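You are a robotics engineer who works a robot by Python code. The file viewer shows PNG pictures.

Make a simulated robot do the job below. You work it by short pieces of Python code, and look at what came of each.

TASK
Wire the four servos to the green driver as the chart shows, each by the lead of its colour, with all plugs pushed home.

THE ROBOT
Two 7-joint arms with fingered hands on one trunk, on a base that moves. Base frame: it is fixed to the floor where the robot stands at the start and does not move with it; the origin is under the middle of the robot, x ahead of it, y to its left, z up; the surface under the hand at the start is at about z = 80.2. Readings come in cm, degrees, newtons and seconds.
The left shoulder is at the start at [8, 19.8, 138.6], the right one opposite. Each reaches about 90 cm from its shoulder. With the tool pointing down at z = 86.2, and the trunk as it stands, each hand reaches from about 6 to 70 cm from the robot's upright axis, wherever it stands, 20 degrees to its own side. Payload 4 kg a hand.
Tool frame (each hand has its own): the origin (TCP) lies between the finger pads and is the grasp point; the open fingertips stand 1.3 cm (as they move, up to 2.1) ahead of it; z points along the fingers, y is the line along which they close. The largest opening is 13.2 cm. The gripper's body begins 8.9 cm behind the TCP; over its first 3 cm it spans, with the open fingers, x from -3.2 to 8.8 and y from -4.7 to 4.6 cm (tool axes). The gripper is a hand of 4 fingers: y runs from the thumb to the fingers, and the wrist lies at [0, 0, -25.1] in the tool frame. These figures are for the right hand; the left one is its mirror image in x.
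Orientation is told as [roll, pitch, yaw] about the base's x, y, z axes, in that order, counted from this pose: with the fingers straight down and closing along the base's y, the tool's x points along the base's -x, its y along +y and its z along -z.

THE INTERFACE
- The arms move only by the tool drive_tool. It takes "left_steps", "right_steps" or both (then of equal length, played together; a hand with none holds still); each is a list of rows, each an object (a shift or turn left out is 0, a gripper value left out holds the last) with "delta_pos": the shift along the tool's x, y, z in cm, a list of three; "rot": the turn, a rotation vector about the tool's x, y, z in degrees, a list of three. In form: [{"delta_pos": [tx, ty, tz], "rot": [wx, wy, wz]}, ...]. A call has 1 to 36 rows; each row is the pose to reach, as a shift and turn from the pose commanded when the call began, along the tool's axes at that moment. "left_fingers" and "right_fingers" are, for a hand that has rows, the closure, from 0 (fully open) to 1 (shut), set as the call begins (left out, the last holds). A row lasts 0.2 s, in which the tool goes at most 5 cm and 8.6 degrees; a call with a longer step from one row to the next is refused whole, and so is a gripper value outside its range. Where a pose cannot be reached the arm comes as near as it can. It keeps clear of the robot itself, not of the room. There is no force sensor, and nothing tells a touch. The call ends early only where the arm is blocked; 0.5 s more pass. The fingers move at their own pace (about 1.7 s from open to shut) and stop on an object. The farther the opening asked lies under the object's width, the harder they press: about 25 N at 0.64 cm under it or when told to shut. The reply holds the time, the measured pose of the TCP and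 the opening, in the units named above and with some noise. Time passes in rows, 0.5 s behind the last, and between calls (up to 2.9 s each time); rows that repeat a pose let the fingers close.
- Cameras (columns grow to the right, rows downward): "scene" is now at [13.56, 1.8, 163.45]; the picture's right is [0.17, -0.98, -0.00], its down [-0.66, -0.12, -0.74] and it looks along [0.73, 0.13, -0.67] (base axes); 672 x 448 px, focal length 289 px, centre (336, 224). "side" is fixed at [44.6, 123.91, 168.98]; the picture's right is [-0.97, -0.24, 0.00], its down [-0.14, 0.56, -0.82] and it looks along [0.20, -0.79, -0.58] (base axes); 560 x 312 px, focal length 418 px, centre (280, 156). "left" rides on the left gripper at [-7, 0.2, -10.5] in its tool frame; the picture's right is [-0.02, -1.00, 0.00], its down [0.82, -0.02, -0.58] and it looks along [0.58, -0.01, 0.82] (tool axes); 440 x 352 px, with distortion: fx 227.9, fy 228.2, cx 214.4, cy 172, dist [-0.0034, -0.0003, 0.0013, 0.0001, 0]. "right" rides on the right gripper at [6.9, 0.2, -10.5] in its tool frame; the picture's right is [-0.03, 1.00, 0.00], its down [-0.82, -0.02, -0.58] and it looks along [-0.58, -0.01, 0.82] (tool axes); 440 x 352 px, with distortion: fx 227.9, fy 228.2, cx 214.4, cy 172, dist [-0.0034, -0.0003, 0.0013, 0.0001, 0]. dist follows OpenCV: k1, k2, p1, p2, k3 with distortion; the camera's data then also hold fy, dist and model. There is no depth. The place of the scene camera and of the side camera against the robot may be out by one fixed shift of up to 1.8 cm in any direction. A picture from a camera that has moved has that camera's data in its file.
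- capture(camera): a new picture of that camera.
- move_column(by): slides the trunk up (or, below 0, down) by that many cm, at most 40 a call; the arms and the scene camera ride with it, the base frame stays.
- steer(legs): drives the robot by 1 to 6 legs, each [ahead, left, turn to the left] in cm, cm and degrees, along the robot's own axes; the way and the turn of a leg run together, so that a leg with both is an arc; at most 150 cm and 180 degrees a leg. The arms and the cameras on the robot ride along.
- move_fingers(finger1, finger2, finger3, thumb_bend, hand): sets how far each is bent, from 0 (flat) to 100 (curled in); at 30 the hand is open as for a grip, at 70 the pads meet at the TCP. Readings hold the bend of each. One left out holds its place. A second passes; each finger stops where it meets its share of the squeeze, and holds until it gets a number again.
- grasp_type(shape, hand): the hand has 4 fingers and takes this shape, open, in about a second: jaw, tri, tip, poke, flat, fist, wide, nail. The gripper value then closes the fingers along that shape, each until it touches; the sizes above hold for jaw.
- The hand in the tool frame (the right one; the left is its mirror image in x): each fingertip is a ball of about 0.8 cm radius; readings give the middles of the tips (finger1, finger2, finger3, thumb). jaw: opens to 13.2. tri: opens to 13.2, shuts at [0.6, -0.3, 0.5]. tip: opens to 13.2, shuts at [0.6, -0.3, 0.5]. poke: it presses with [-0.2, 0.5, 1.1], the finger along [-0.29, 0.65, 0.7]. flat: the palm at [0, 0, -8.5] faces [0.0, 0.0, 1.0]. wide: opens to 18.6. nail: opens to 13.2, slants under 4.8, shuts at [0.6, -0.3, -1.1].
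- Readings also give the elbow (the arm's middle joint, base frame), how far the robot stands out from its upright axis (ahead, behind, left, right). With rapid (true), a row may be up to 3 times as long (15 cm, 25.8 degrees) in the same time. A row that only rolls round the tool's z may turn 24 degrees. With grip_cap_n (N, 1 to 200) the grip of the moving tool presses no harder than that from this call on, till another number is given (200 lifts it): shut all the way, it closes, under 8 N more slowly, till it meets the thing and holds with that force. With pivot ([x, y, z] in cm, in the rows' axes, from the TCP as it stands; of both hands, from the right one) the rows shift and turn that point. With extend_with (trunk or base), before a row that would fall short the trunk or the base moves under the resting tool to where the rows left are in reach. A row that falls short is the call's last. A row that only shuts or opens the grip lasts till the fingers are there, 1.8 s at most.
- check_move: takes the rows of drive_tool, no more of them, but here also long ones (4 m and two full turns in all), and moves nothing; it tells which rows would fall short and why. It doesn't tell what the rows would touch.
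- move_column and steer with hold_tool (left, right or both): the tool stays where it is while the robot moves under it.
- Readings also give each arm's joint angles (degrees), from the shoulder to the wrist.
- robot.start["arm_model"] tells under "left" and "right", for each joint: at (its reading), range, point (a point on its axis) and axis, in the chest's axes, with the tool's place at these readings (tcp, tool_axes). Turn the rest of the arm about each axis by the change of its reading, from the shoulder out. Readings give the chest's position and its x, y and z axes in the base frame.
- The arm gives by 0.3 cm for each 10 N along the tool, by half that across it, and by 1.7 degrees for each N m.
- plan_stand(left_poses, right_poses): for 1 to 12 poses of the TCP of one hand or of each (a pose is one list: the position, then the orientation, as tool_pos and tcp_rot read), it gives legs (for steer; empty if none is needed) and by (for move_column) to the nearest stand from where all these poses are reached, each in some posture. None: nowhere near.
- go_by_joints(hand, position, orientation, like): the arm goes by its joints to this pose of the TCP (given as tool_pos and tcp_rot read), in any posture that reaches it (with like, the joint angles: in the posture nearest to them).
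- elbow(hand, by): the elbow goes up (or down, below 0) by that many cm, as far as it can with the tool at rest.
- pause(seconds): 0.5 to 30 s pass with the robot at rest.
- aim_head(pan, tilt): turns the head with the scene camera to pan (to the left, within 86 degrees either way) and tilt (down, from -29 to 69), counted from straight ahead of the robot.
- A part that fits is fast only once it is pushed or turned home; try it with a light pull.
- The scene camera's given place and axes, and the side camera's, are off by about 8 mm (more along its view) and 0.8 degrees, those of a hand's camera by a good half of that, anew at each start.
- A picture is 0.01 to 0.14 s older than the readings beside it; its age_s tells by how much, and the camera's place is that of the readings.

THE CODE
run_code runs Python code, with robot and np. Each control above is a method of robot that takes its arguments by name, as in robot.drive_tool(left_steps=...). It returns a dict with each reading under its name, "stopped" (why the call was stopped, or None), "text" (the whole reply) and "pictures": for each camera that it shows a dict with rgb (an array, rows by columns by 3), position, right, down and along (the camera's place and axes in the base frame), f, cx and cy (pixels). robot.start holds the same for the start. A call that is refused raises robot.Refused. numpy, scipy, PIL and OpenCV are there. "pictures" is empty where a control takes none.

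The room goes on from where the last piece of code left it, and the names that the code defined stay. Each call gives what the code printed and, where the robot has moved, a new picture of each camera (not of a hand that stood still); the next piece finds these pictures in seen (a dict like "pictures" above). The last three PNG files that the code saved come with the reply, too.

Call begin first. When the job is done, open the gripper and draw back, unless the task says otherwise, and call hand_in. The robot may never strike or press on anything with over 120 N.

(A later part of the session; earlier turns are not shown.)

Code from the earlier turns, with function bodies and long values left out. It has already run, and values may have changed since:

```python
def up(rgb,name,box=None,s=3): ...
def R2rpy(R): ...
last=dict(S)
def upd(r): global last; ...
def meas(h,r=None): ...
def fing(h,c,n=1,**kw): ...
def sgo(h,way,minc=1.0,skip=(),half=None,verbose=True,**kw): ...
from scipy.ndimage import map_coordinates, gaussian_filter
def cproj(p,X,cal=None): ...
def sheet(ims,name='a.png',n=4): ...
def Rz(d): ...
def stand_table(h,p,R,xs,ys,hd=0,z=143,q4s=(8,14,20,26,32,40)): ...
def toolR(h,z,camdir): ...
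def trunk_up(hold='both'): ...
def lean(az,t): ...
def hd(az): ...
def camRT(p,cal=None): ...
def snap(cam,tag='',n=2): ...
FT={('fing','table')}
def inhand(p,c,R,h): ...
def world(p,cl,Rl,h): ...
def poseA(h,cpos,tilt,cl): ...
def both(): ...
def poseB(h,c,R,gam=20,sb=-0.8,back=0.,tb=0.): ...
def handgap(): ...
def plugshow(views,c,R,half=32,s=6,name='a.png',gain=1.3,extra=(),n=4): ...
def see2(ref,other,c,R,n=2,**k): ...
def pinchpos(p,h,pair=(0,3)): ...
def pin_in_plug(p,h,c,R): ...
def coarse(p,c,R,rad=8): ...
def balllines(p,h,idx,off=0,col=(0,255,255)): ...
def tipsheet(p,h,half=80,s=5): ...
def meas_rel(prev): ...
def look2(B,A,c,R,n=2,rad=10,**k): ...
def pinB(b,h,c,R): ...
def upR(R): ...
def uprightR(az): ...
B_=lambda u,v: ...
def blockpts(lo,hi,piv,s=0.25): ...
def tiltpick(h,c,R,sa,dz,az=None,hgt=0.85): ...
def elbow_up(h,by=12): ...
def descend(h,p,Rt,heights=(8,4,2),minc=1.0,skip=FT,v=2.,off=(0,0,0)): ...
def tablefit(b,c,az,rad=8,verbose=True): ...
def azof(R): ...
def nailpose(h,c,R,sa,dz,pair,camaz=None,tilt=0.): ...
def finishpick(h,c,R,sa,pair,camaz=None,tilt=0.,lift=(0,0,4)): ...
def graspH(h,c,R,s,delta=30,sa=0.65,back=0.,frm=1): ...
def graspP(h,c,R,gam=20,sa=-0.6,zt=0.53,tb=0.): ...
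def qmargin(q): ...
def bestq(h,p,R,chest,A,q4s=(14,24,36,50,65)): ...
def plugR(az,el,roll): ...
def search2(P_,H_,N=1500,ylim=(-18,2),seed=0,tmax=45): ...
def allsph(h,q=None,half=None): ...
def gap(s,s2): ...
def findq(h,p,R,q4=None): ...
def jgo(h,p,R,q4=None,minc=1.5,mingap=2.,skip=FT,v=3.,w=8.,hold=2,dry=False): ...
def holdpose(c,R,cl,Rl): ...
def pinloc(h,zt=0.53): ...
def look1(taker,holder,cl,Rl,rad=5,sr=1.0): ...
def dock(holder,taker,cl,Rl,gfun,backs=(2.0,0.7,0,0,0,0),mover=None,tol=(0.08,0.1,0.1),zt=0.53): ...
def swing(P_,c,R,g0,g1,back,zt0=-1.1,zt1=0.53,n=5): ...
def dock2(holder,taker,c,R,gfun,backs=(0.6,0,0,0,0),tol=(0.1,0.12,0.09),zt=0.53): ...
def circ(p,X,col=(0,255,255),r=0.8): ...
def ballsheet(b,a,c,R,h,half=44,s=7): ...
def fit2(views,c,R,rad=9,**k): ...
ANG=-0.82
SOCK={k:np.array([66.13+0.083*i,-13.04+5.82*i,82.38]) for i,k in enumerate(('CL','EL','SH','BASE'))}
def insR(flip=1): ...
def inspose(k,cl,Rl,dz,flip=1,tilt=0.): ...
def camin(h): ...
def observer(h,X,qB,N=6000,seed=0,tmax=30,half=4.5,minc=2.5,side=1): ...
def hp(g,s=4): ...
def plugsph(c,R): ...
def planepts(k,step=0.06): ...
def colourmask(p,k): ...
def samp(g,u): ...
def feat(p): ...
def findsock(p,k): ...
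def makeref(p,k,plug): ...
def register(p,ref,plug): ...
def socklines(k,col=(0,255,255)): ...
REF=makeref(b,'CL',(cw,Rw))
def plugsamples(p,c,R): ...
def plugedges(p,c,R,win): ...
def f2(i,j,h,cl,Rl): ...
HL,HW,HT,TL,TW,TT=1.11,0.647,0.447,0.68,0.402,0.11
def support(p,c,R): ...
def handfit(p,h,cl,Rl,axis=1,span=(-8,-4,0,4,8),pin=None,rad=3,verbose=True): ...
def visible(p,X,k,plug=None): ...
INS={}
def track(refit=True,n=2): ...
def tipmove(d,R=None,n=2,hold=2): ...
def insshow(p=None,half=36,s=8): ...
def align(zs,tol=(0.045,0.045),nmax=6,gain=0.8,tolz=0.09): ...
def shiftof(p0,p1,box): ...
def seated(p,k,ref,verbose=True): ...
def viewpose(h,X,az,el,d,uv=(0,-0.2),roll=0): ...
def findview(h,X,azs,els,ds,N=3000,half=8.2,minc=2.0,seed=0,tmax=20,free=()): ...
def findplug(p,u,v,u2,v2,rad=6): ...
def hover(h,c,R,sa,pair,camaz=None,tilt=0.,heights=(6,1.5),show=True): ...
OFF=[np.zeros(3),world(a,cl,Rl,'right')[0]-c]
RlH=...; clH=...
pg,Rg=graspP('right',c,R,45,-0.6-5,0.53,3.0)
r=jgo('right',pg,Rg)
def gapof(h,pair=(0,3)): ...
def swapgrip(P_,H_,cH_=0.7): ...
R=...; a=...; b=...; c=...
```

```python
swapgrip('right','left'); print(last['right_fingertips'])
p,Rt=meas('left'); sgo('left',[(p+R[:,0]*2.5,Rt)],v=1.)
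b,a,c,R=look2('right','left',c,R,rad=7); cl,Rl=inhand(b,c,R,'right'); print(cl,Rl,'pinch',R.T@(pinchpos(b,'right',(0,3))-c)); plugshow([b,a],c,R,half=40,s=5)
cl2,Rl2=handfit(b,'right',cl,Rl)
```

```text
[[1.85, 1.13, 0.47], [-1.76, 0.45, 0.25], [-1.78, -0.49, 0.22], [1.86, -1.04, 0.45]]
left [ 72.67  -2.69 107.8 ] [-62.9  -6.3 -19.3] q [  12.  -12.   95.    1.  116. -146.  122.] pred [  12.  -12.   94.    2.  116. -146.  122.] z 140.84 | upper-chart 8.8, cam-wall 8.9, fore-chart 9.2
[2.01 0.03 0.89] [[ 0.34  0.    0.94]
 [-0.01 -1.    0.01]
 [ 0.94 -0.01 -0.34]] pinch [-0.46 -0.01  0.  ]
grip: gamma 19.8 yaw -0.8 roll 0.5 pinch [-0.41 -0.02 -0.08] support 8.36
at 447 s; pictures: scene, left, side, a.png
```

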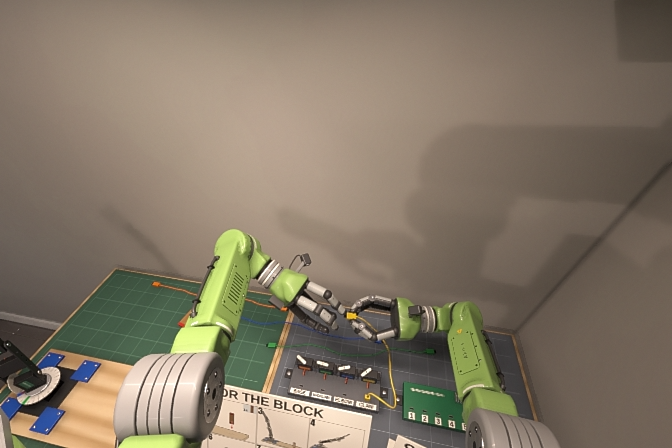

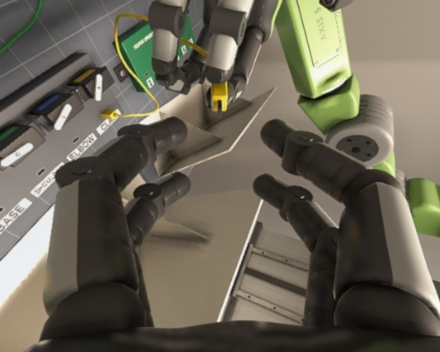

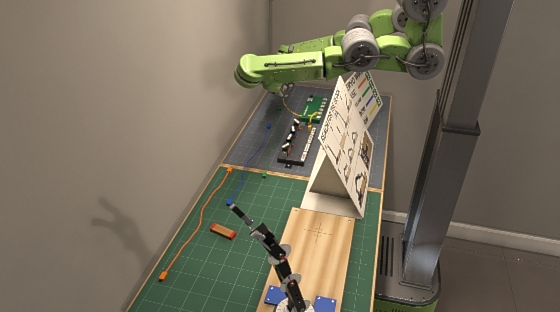

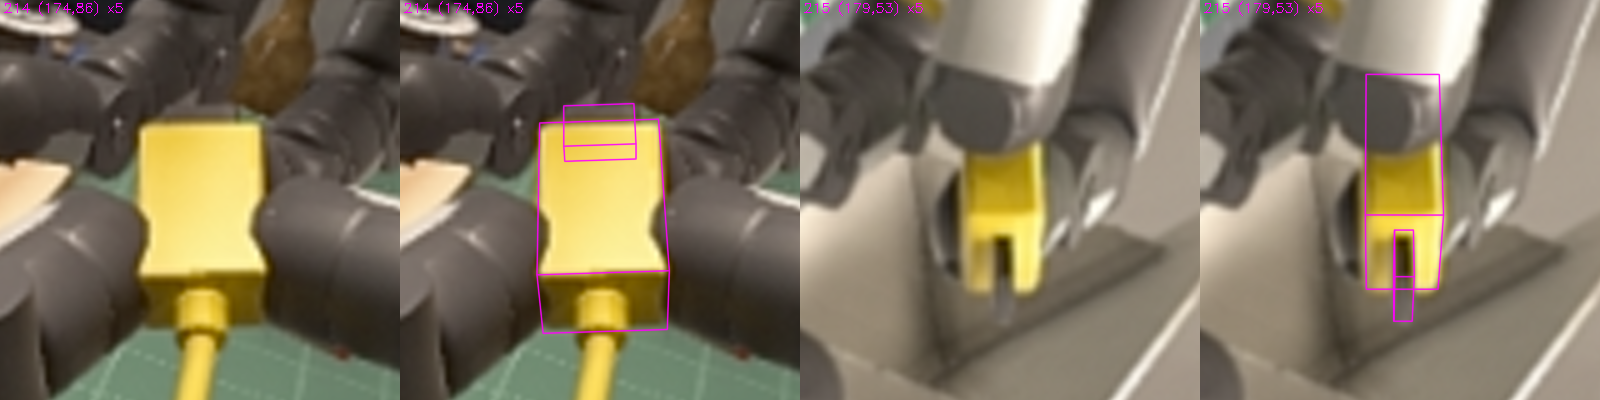

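```python
p,Rt=meas('left'); sgo('left',[(p+R[:,0]*3,Rt)],v=1.5)
jgo('left',[80,12,110],toolR('left',lean(130,30),hd(-50)),q4=30)
pi,Ri=inspose(4,cl,Rl,0); print(pi,R2rpy(Ri))
stand_table('right',pi,Ri,[20,24,28,32],[-2,-10,-18,-26],z=141)
jgo('right',[72,-26,96],toolR('right',lean(-20,12),hd(10)),dry=True)
```

```text
left [ 71.72   0.24 108.69] [-62.9  -6.3 -19.3] q [  16.  -14.   97.    3.  125. -157.  130.] pred [  16.  -13.   95.    5.  126. -157.  132.] z 140.84 | upper-chart 9.1, fore-chart 9.5, cam-wall 9.9
left [ 80.07  11.92 110.22] err 0.2 q [  18.  -24.   82.   61.   79. -134.   83.] plan [  18.  -26.   87.   57.   76. -131.   80.] z 140.84 fing-wall 8.7, upper-chart 9.2 | path fing-wall 8.7 gap 5.9
[ 64.28 -33.82  85.75] [  0.67 -19.94 179.26]
   x: [20, 24, 28, 32]
  -2  8.1/ 4.2  8.2/ 4.2  8.6/ 4.6  8.6/ 5.3
 -10  8.2/ 4.3  8.4/ 4.5  8.9/ 5.1  8.5/ 6.0
 -18  8.5/ 4.5  8.7/ 4.7  9.3/ 5.3  8.8/ 6.2
 -26  8.7/ 4.7  8.9/ 4.8  9.4/ 5.3  9.5/ 6.1
dry right [  -3.  -23.   88.   30.   55. -134.  133.] fing-servo 5.7, upper-chart2 6.6, fore-chart2 7.0, neck-wall 8.8 gap 14.8 z 94..103
at 450 s; pictures: scene, left, side
```

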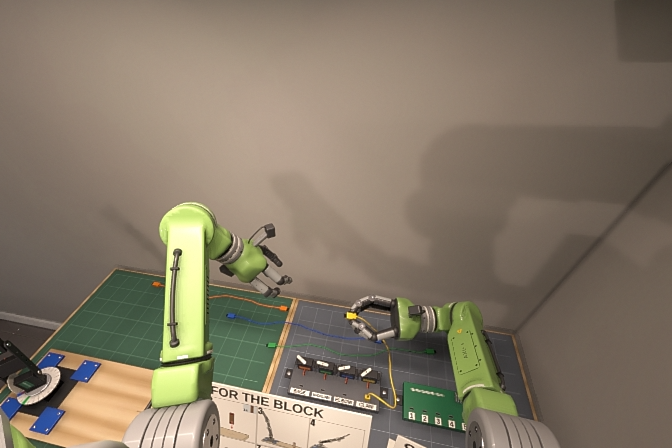

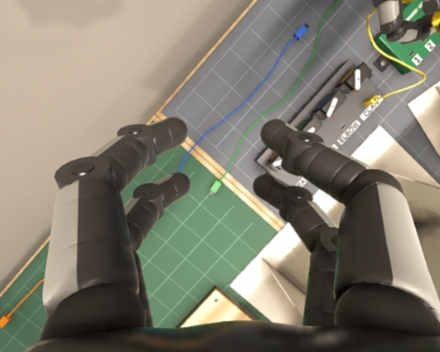

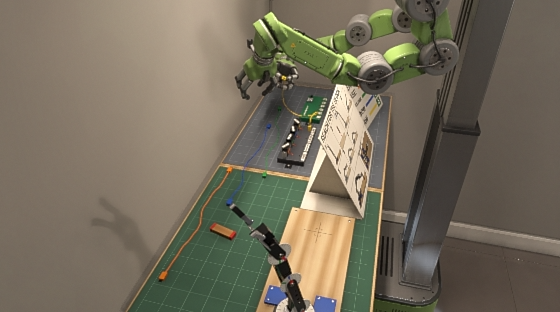

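```python
r=jgo('right',[73,-27,99],toolR('right',lean(-10,15),hd(5)),v=2.5,w=7)
b=snap('right','',2); cl,Rl=handfit(b,'right',cl,Rl); up(b['rgb'],'a.png',s=2.5); s_=snap('scene','',1); up(s_['rgb'],'b.png',(300,290,560,448),5)
```

```text
right [ 73.02 -27.    99.15] err 0.2 q [  -2.  -17.   97.   13.   56. -137.  140.] plan [  -2.  -16.   89.   24.   61. -145.  146.] z 140.89 cam-wall 8.4, neck-wall 9.5 | path upper-chart2 6.8 gap 14.8
grip: gamma 19.6 yaw -0.2 roll -0.6 pinch [-0.43 -0.03 -0.09] support 8.12
at 456 s; pictures: scene, right, side, a.png, b.png
```

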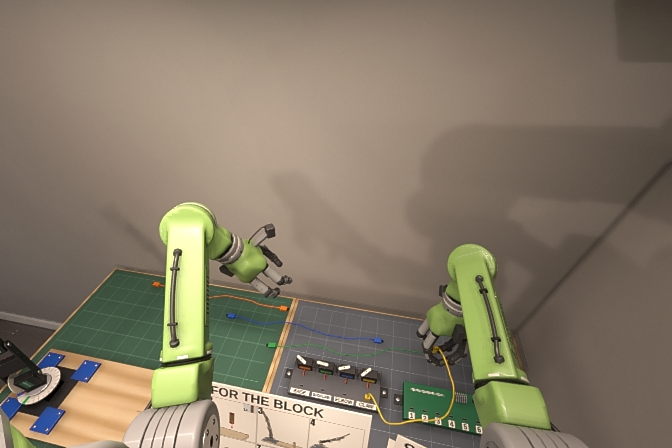

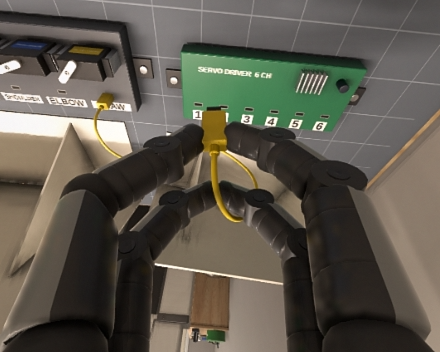

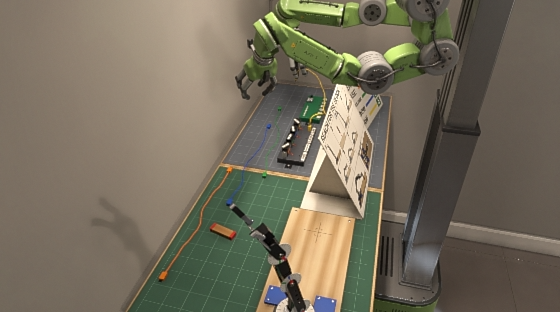

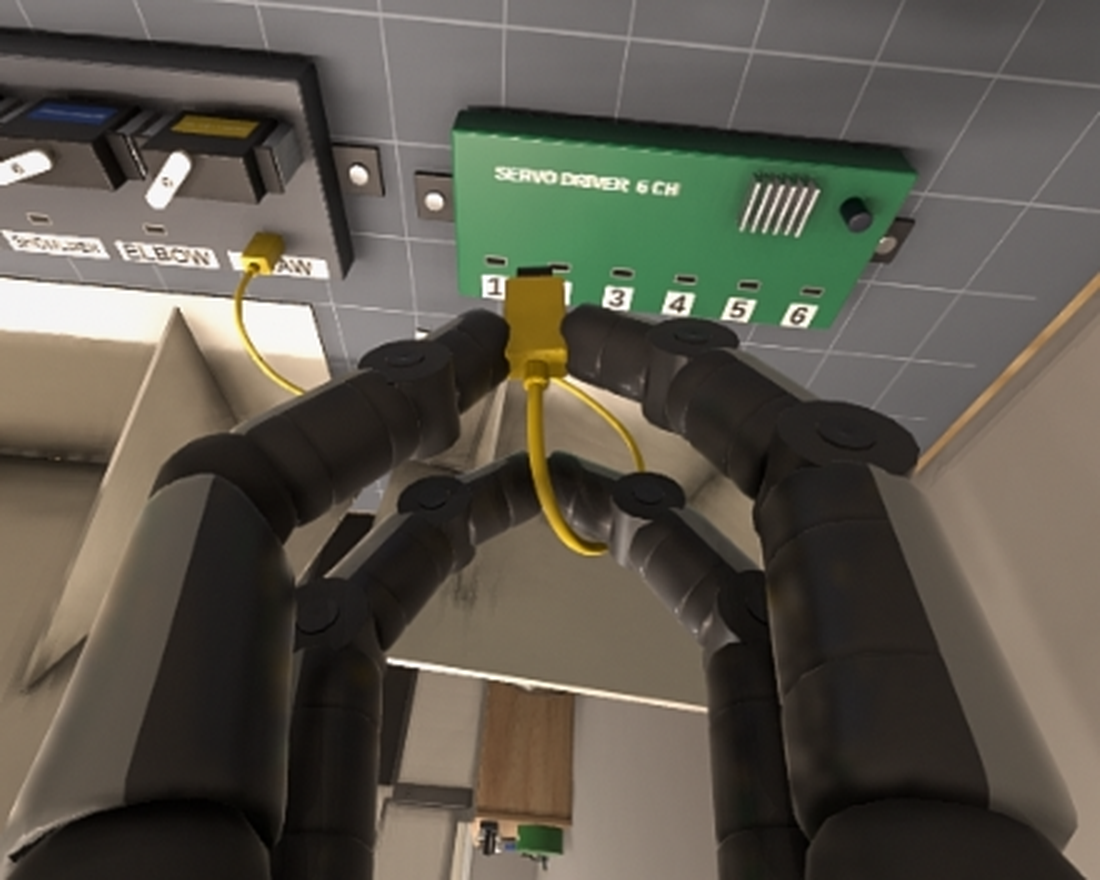

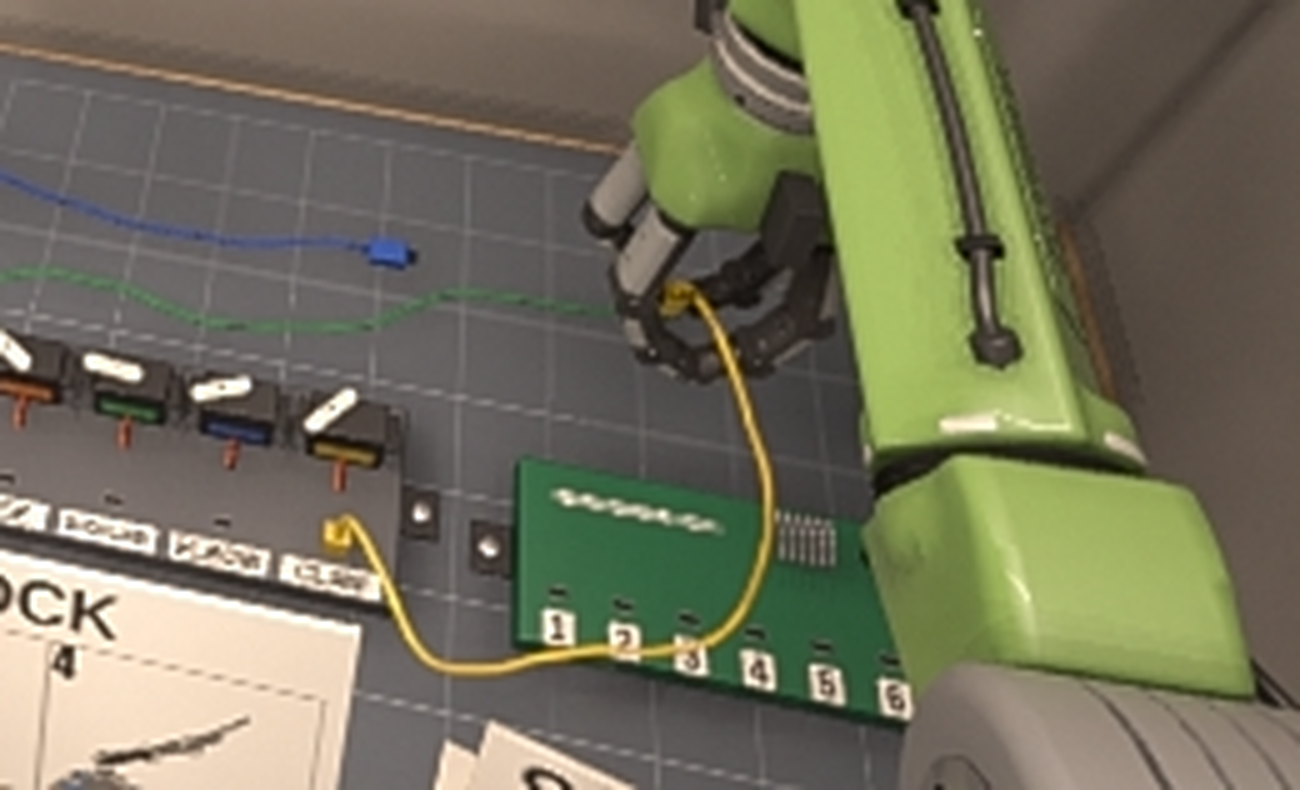

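```python
sgo('right',[inspose(4,cl,Rl,11),inspose(4,cl,Rl,5)],skip=FT,v=1.5,hold=2)
b=snap('right','',3); cl,Rl=handfit(b,'right',cl,Rl)
REFS={'CL':REF}
REF=makeref(b,4,world(b,cl,Rl,'right')); REFS[4]=REF
INS.update(h='right',k=4,cl=cl,Rl=Rl,ref=REF,axis=1); p=track(refit=False); sheet(insshow(half=50,s=6)); up(b['rgb'],'b.png',s=2.5)
```

```text
right [ 63.98 -33.77  90.61] [  0.2 -19.7 178.9] q [   7.  -32.   82.   39.   51. -139.  137.] pred [   7.  -31.   80.   41.   52. -140.  139.] z 140.89 | fing-driver 6.2, upper-chart2 8.3, fore-chart2 8.6
grip: gamma 19.5 yaw -0.3 roll -0.7 pinch [-0.42 -0.03 -0.08] support 7.55
slot offset [-0.05 -0.08  0.  ] contrast 57.9 ref points 4849
tip [-0.08 -0.03  4.81] sight [-4.05  0.08] tilt x,y [-0.2  0.2] yaw 0.4 reg 1.00 [ 0.05  0.08 -0.  ] z 140.89
at 459 s; pictures: scene, right, side, a.png, b.png
```

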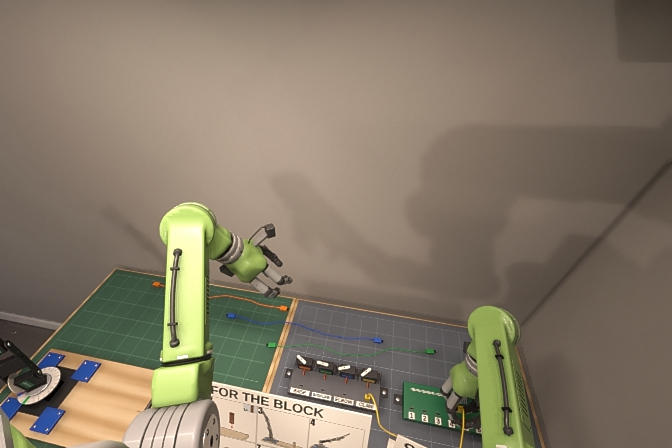

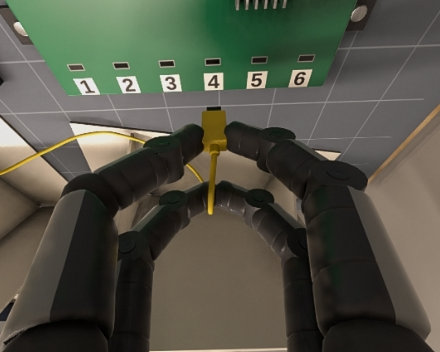

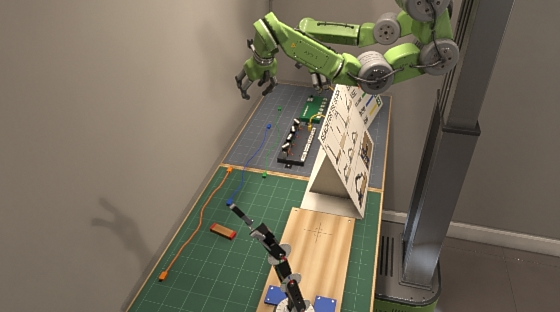

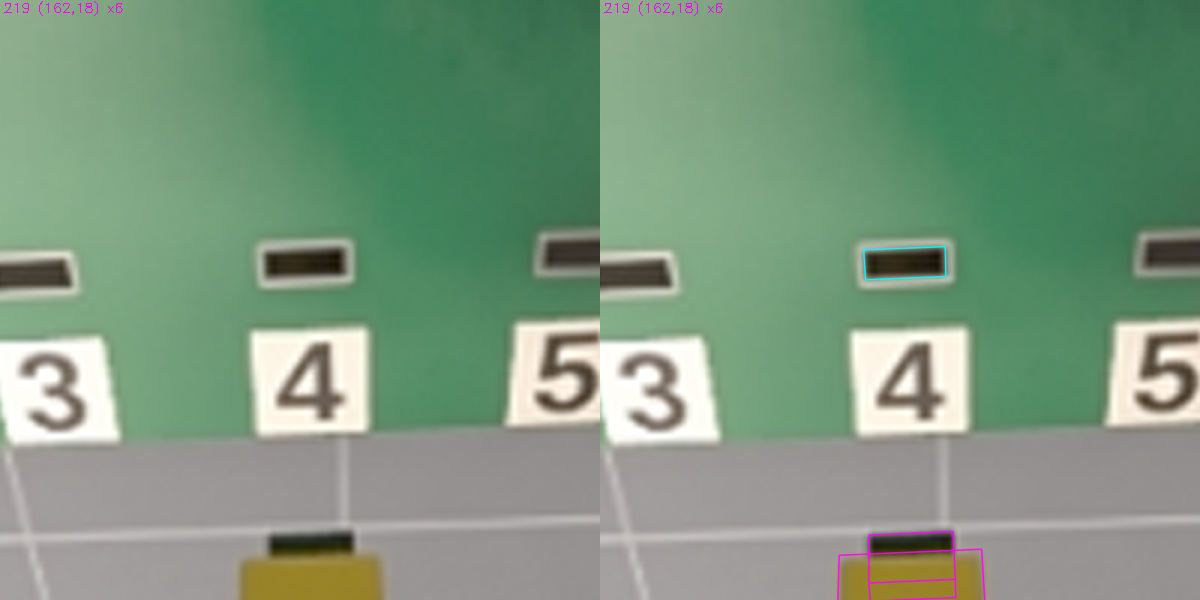

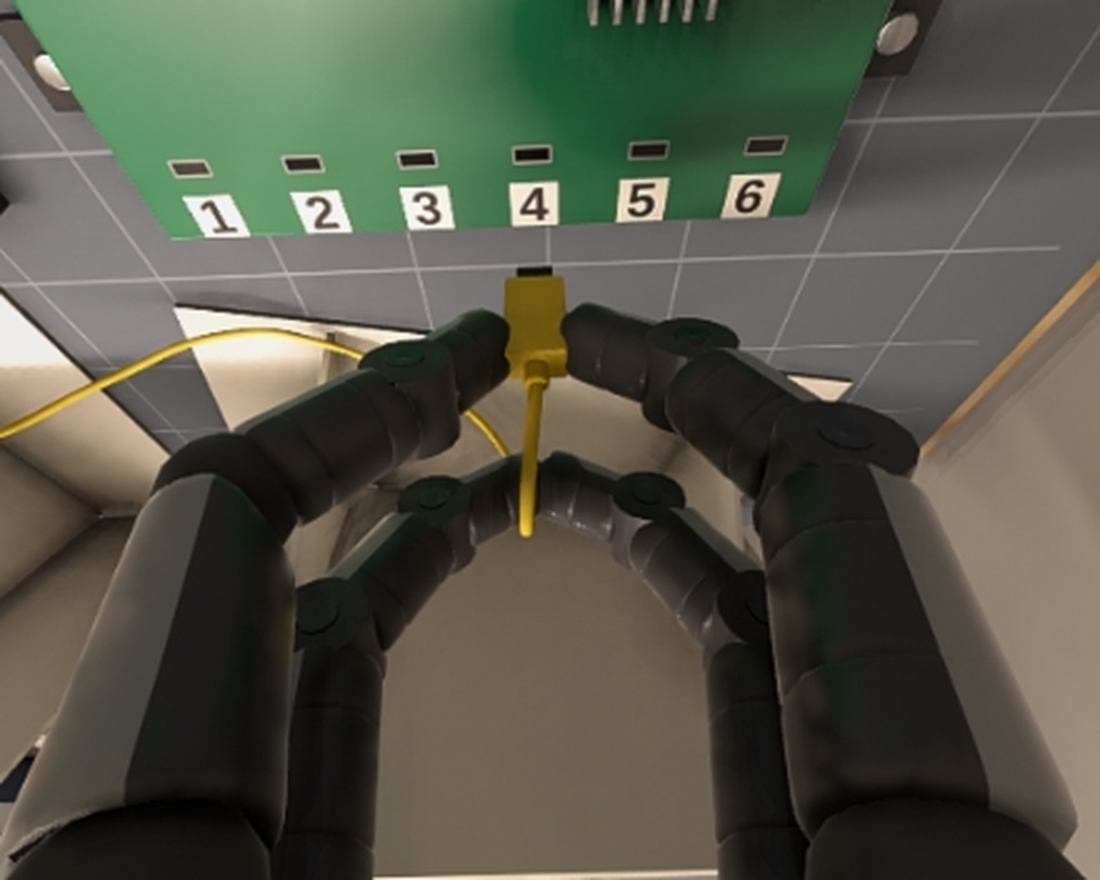

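```python
tipmove(np.array([0,0,1.5])-INS['e'],insR()); track(); im=insshow()
tipmove(np.array([0,0,0.45])-INS['e'],insR()); track(); im+=insshow()
sheet(im)
```

```text
tip [-0.18 -0.04  1.47] sight [-1.38  0.  ] tilt x,y [-0.   0.3] yaw 0.0 reg 0.97 [-0.13 -0.    0.04] z 140.89
tip [ 0.02 -0.03  0.48] sight [-0.38 -0.02] tilt x,y [-0.6 -0.1] yaw -0.3 reg 0.97 [-0.04 -0.04  0.02] z 140.89
at 461 s; pictures: scene, right, side
```

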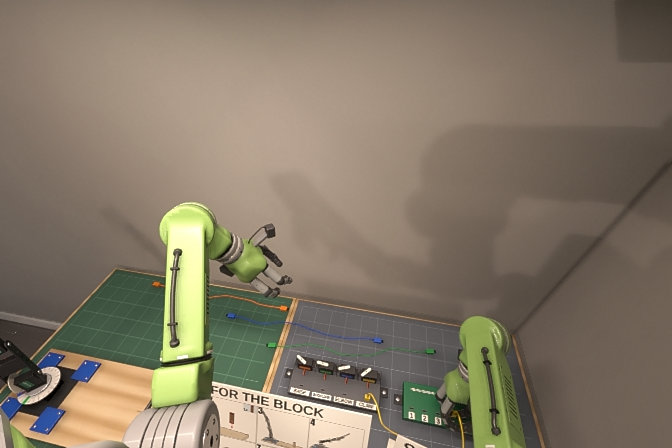

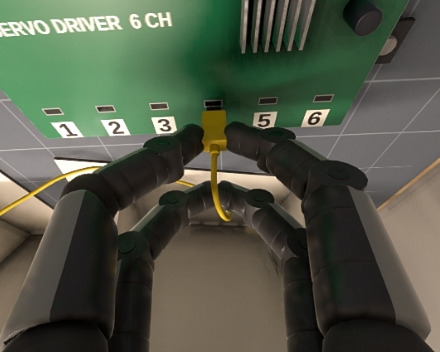

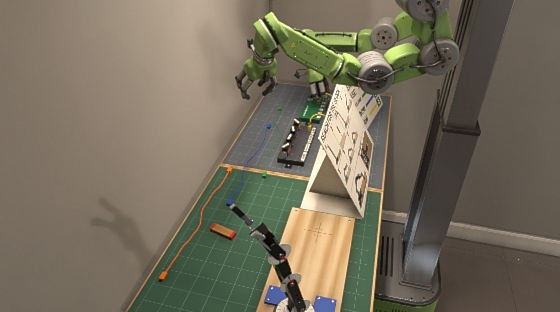

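```python
im=insshow(half=24,s=10)
tipmove(np.array([0.03,0,0.15])-INS['e'],n=1); track(); im+=insshow(half=24,s=10)
sheet(im,'c.png')
```

```text
tip [0.14 0.05 0.12] sight [0.04 0.05] tilt x,y [2.3 0.7] yaw -2.1 reg 0.97 [-0.11  0.02  0.09] z 140.89
at 462 s; pictures: scene, right, side, c.png
```

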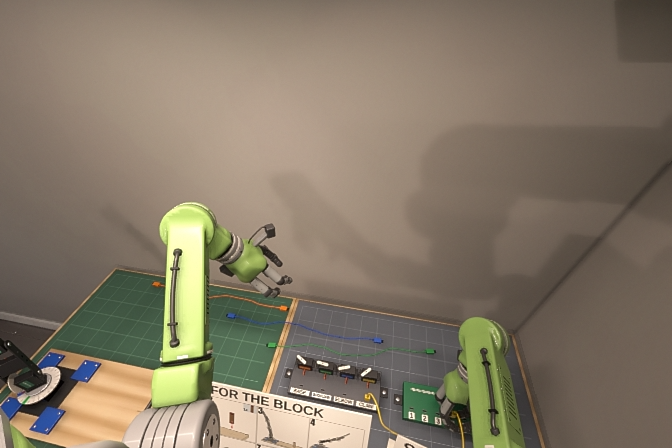

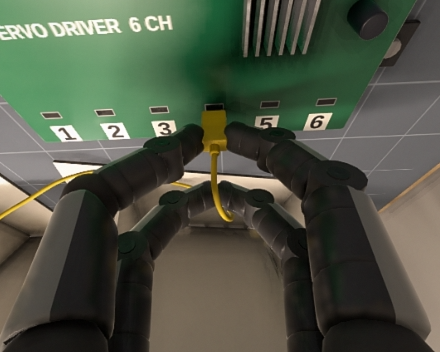

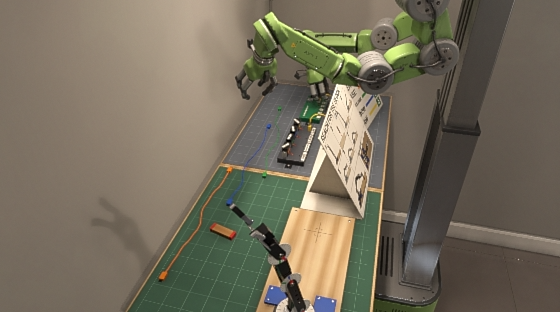

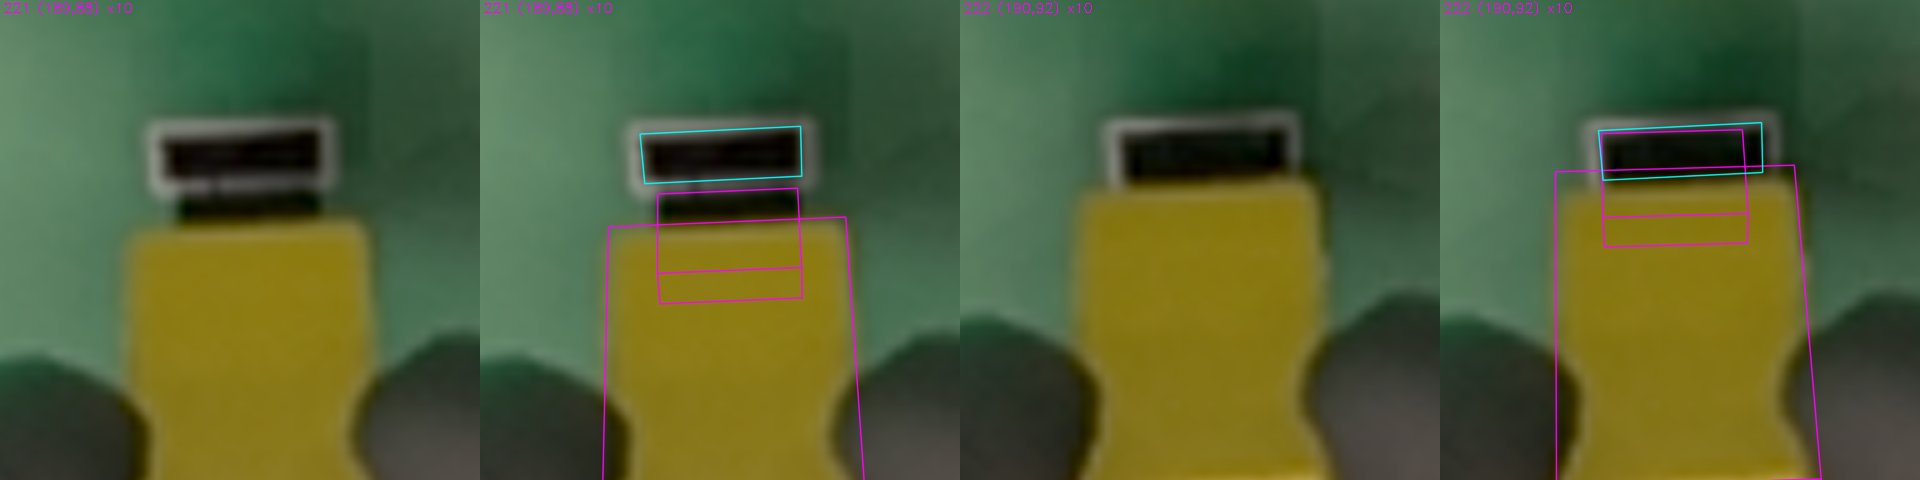

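```python
INS.update(cl=cl,Rl=Rl); track(refit=False,n=3); sheet(insshow(half=24,s=12),'d.png')
```

```text
tip [0.02 0.01 0.13] sight [-0.09  0.02] tilt x,y [-0.2 -0.4] yaw -0.1 reg 0.97 [-0.11  0.02  0.09] z 140.89
at 462 s; pictures: d.png
```

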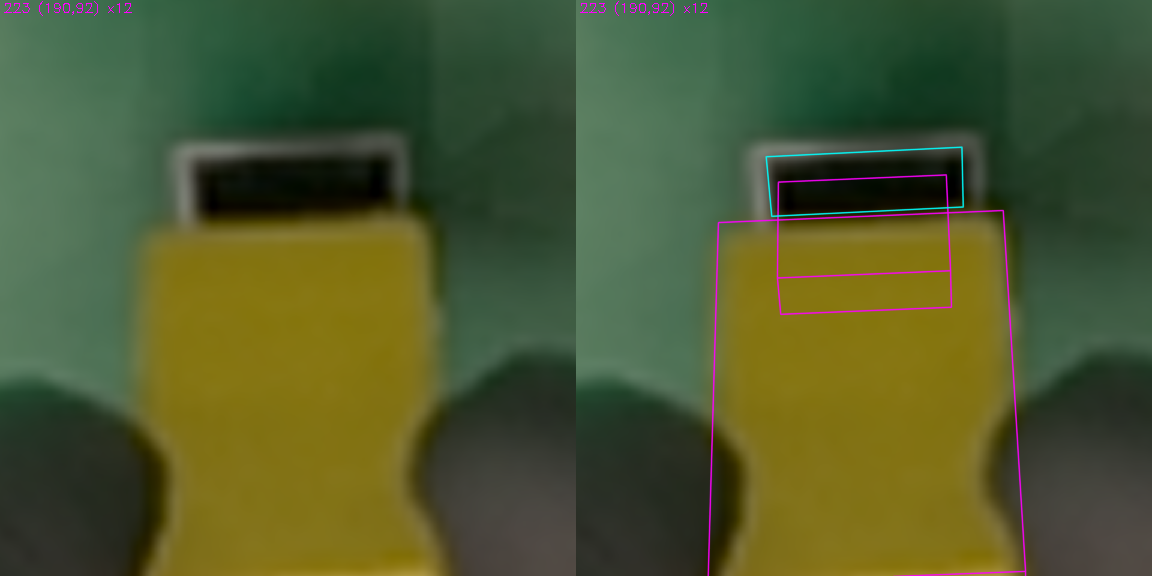

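```python
im=[]
for d in ([0.03,0,-0.2],[0,0,-0.15]):
    tipmove(d,n=2); track(refit=False); im+=insshow(half=24,s=10)
sheet(im,'a.png')
```

```text
tip [0.09 0.02 0.  ] sight [0.09 0.02] tilt x,y [-0.3 -0.3] yaw -0.2 reg 0.97 [ 0.02 -0.03  0.07] z 140.89
tip [ 0.08  0.03 -0.1 ] sight [0.17 0.03] tilt x,y [-0.2 -0.4] yaw -0.2 reg 0.96 [-0.02 -0.08  0.01] z 140.92
at 464 s; pictures: scene, side, a.png
```

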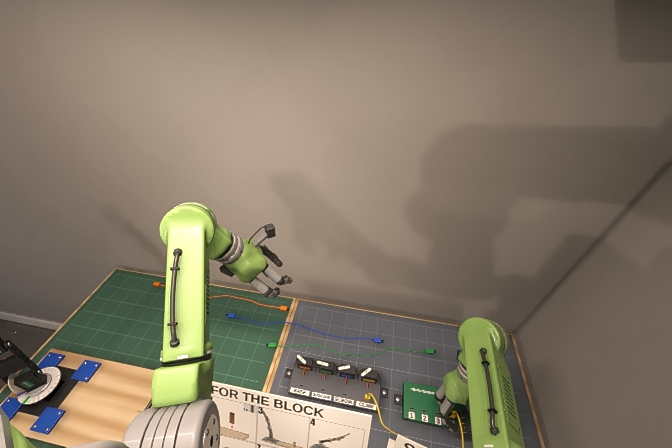

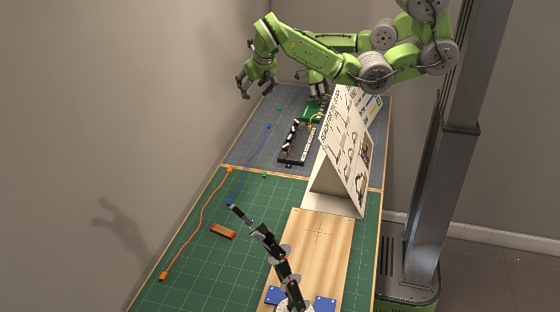

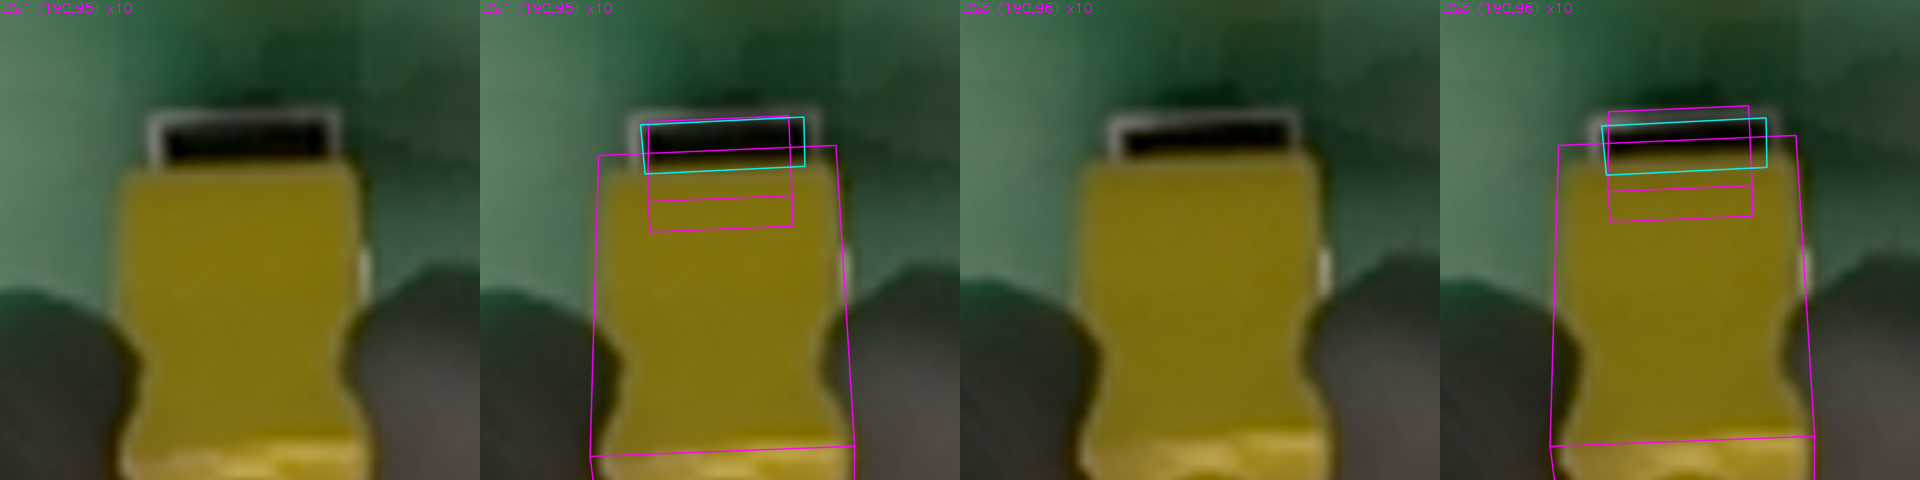

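```python
im=[]
for d in ([-0.03,-0.02,-0.2],[0,0,-0.2]):
    tipmove(d,n=2); track(refit=False); im+=insshow(half=24,s=10)
sheet(im,'b.png')
```

```text
tip [ 0.16  0.04 -0.2 ] sight [0.32 0.04] tilt x,y [-0.2 -0.4] yaw -0.1 reg 0.96 [ 0.06 -0.06  0.04] z 140.93
tip [ 0.16 -0.   -0.27] sight [ 0.39 -0.01] tilt x,y [ 0.  -0.4] yaw -0.0 reg 0.96 [-0.02 -0.01 -0.05] z 140.93
at 466 s; pictures: scene, side, b.png
```

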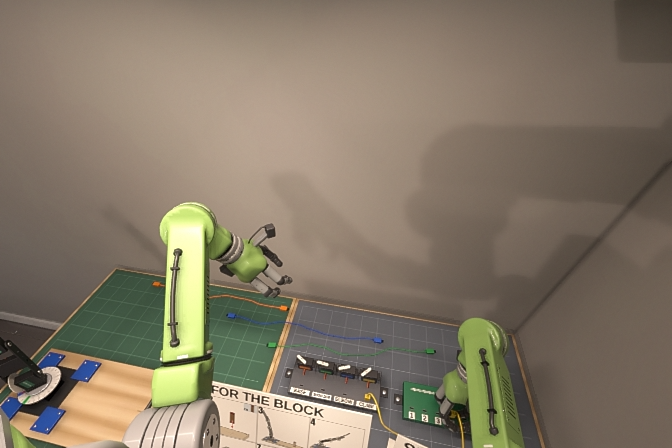

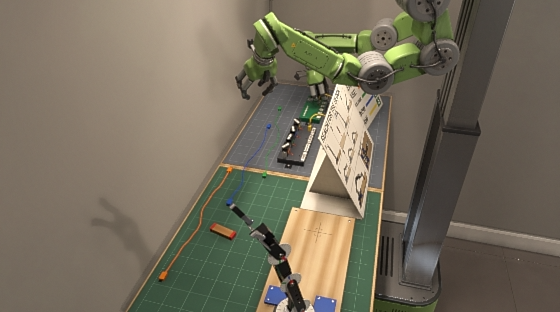

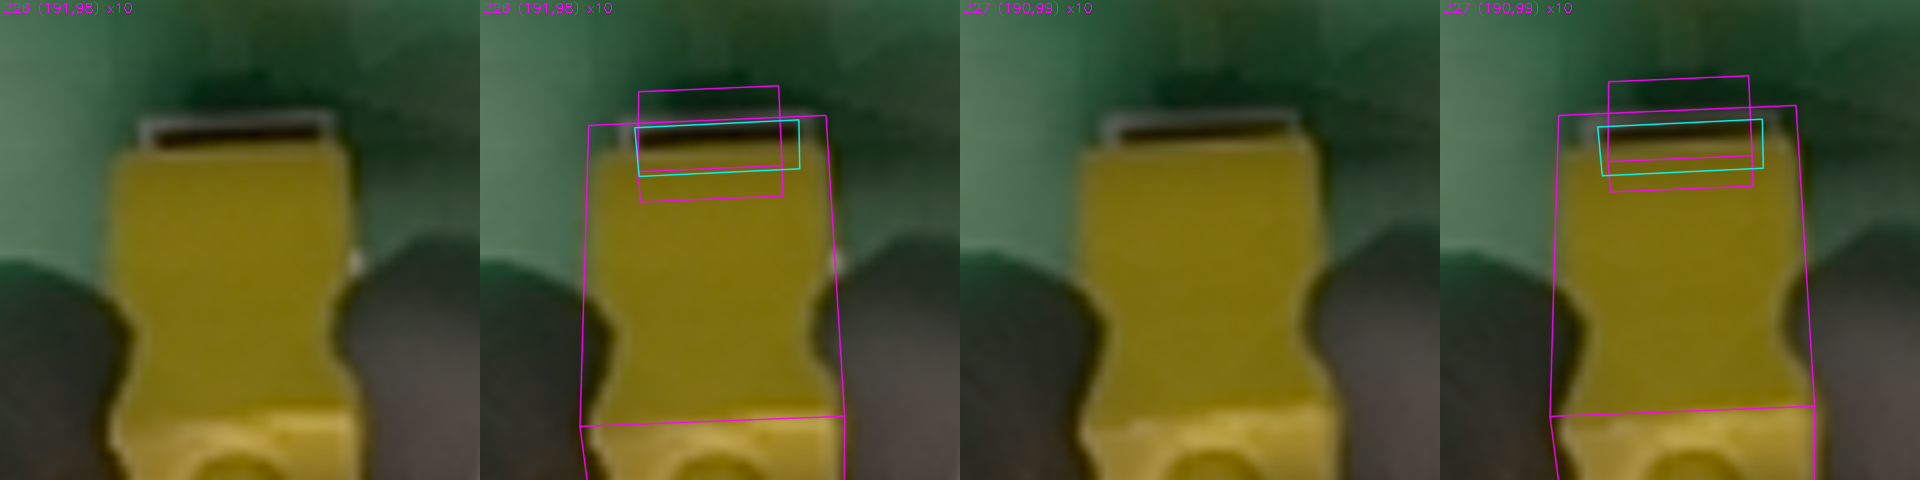

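```python
im=[]
for d in ([-0.15,0,-0.1],[-0.03,0,-0.2]):
    tipmove(d,n=2); track(refit=False); im+=insshow(half=24,s=10)
sheet(im,'a.png'); c2,R2=handfit(INS['p'],'right',cl,Rl)
```

```text
tip [ 0.01  0.02 -0.39] sight [0.33 0.01] tilt x,y [ 0.1 -0.6] yaw -0.1 reg 0.96 [-0.12  0.1   0.1 ] z 140.92
tip [-0.06 -0.03 -0.66] sight [ 0.48 -0.04] tilt x,y [ 0.2 -0.5] yaw -0.1 reg 0.96 [ 0.01 -0.17 -0.08] z 140.92
grip: gamma 21.2 yaw -1.2 roll -1.3 pinch [-0.38 -0.02 -0.05] support 5.37
at 467 s; pictures: scene, right, side, a.png
```

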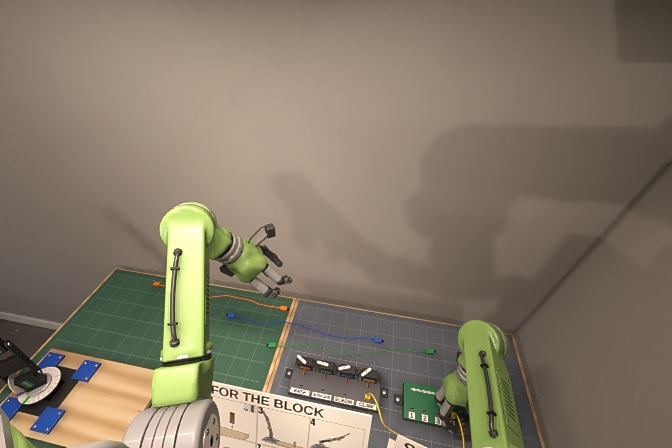

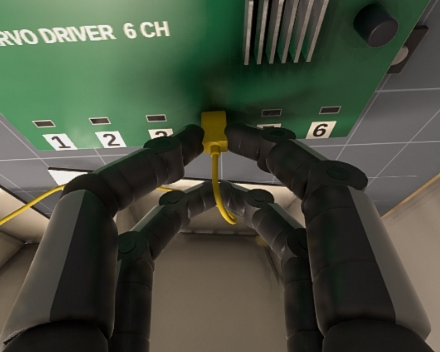

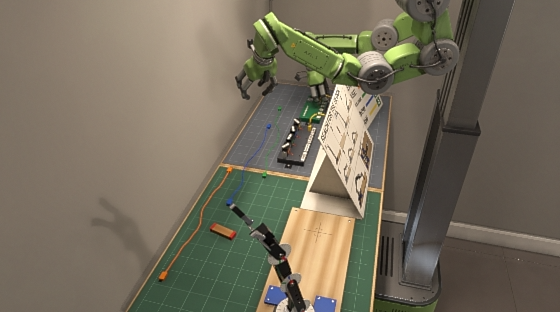

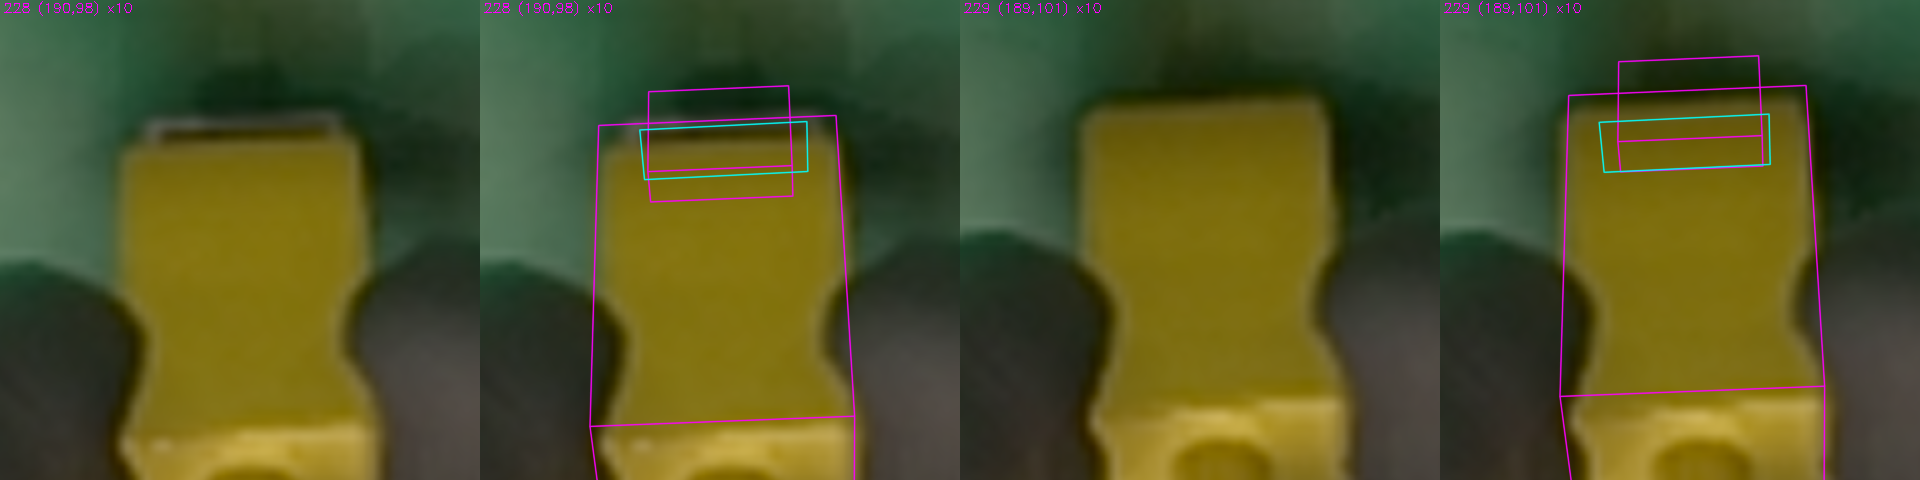

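```python
def edgez(p,k):
    "height of the plug over home, from its two camera-side edges, if it stands upright in the slot"
    o=camRT(p)[1]; sg=np.sign(o[0]-SOCK[k][0]); out=[]
    rgb=gaussian_filter(p['rgb'].astype(float),(0.4,0.4,0)); zs=np.arange(-0.5,0.6,0.01)
    for z0 in (0,2*HL):
        prof=[]
        for z in zs:
            X=SOCK[k]+np.array([[sg*HT,y,z0+z] for y in np.linspace(-.42,.42,13)])@Rz(ANG).T; u=cproj(p,X)
            prof.append([map_coordinates(rgb[:,:,ch],u[:,::-1].T,order=3,prefilter=False,mode='nearest').mean() for ch in range(3)])
        g=np.linalg.norm(np.gradient(gaussian_filter(np.array(prof),(3,0)),axis=0),axis=1); out.append(zs[g.argmax()])
    return np.array(out)
def press(steps,dxy=(0,0)):
    im=[]
    for s in steps:
        tipmove([dxy[0],dxy[1],-s],n=2); p=track(refit=False); print('   edges',edgez(p,INS['k']),'tips',np.array(last[INS['h']+'_fingertips'])[[0,3]].tolist()); im+=insshow(half=24,s=8)[:1]
    return im
print(edgez(INS['p'],4))
im=press([0.2,0.2,0.2]); sheet(im,'b.png')
```

```text
[0.2  0.18]
tip [ 0.01 -0.02 -0.79] sight [ 0.66 -0.03] tilt x,y [ 0.2 -0.4] yaw -0.1 reg 0.95 [ 0.01 -0.03 -0.05] z 140.9
   edges [ 0.03 -0.06] tips [[1.79, 1.06, 0.34], [1.94, -1.13, 0.39]]
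tip [ 0.03 -0.02 -0.82] sight [ 0.7  -0.03] tilt x,y [ 0.2 -0.4] yaw -0.1 reg 0.95 [ 0.01 -0.03 -0.05] z 140.9
   edges [ 0.02 -0.08] tips [[1.79, 1.06, 0.34], [1.8, -1.02, 0.42]]
tip [ 0.05 -0.   -0.86] sight [ 0.74 -0.02] tilt x,y [ 0.5 -0.6] yaw -0.1 reg 0.95 [ 0.08 -0.01  0.06] z 140.73
   edges [ 0.02 -0.07] tips [[1.79, 1.06, 0.34], [1.8, -1.02, 0.42]]
at 470 s; pictures: scene, side, b.png
```

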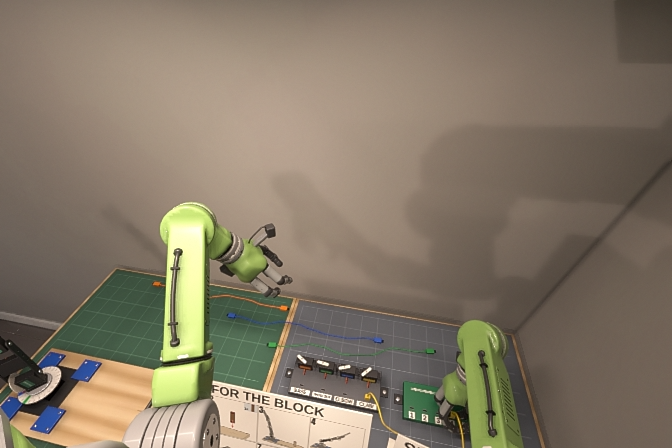

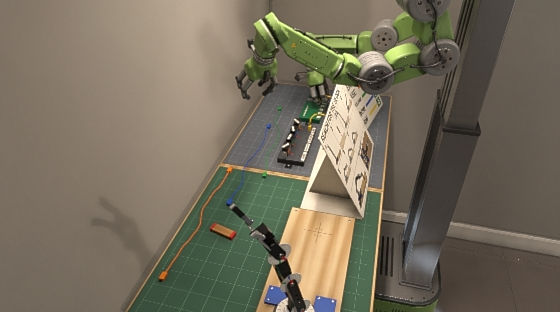

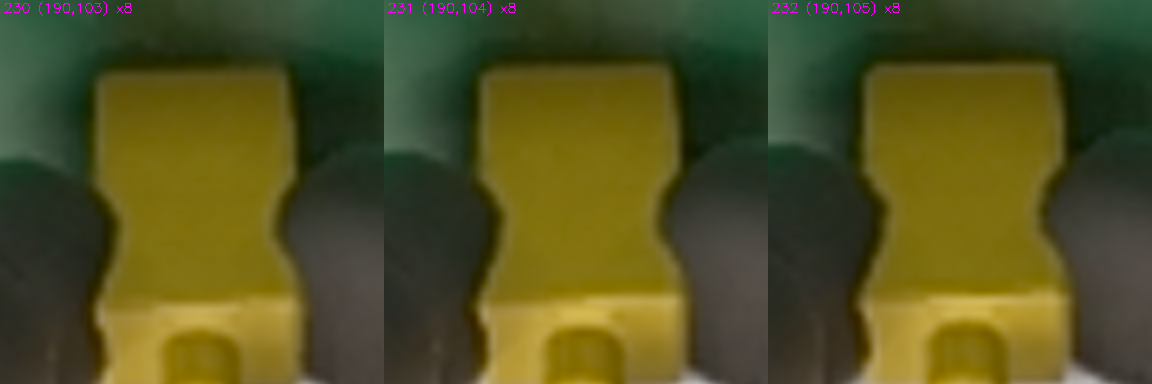

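```python
im=press([0.15,0.15]); im+=press([-0.45]); sheet(im,'a.png')
```

```text
tip [ 0.1  -0.02 -0.96] sight [ 0.87 -0.03] tilt x,y [ 0.5 -0.7] yaw 0.0 reg 0.95 [0.04 0.04 0.09] z 140.73
   edges [ 0.   -0.16] tips [[1.79, 1.06, 0.34], [1.8, -1.02, 0.42]]
tip [ 0.17 -0.04 -1.08] sight [ 1.04 -0.06] tilt x,y [ 0.5 -0.5] yaw -0.1 reg 0.93 [-0.07  0.01 -0.06] z 140.73
   edges [-0.04 -0.24] tips [[1.79, 1.06, 0.34], [1.8, -1.02, 0.42]]
tip [ 0.04 -0.03 -0.98] sight [ 0.84 -0.05] tilt x,y [ 0.2 -0.4] yaw -0.1 reg 0.94 [ 0.05 -0.05 -0.03] z 140.92
   edges [ 0.03 -0.06] tips [[1.79, 1.06, 0.34], [1.8, -1.02, 0.42]]
at 473 s; pictures: scene, side, a.png
```

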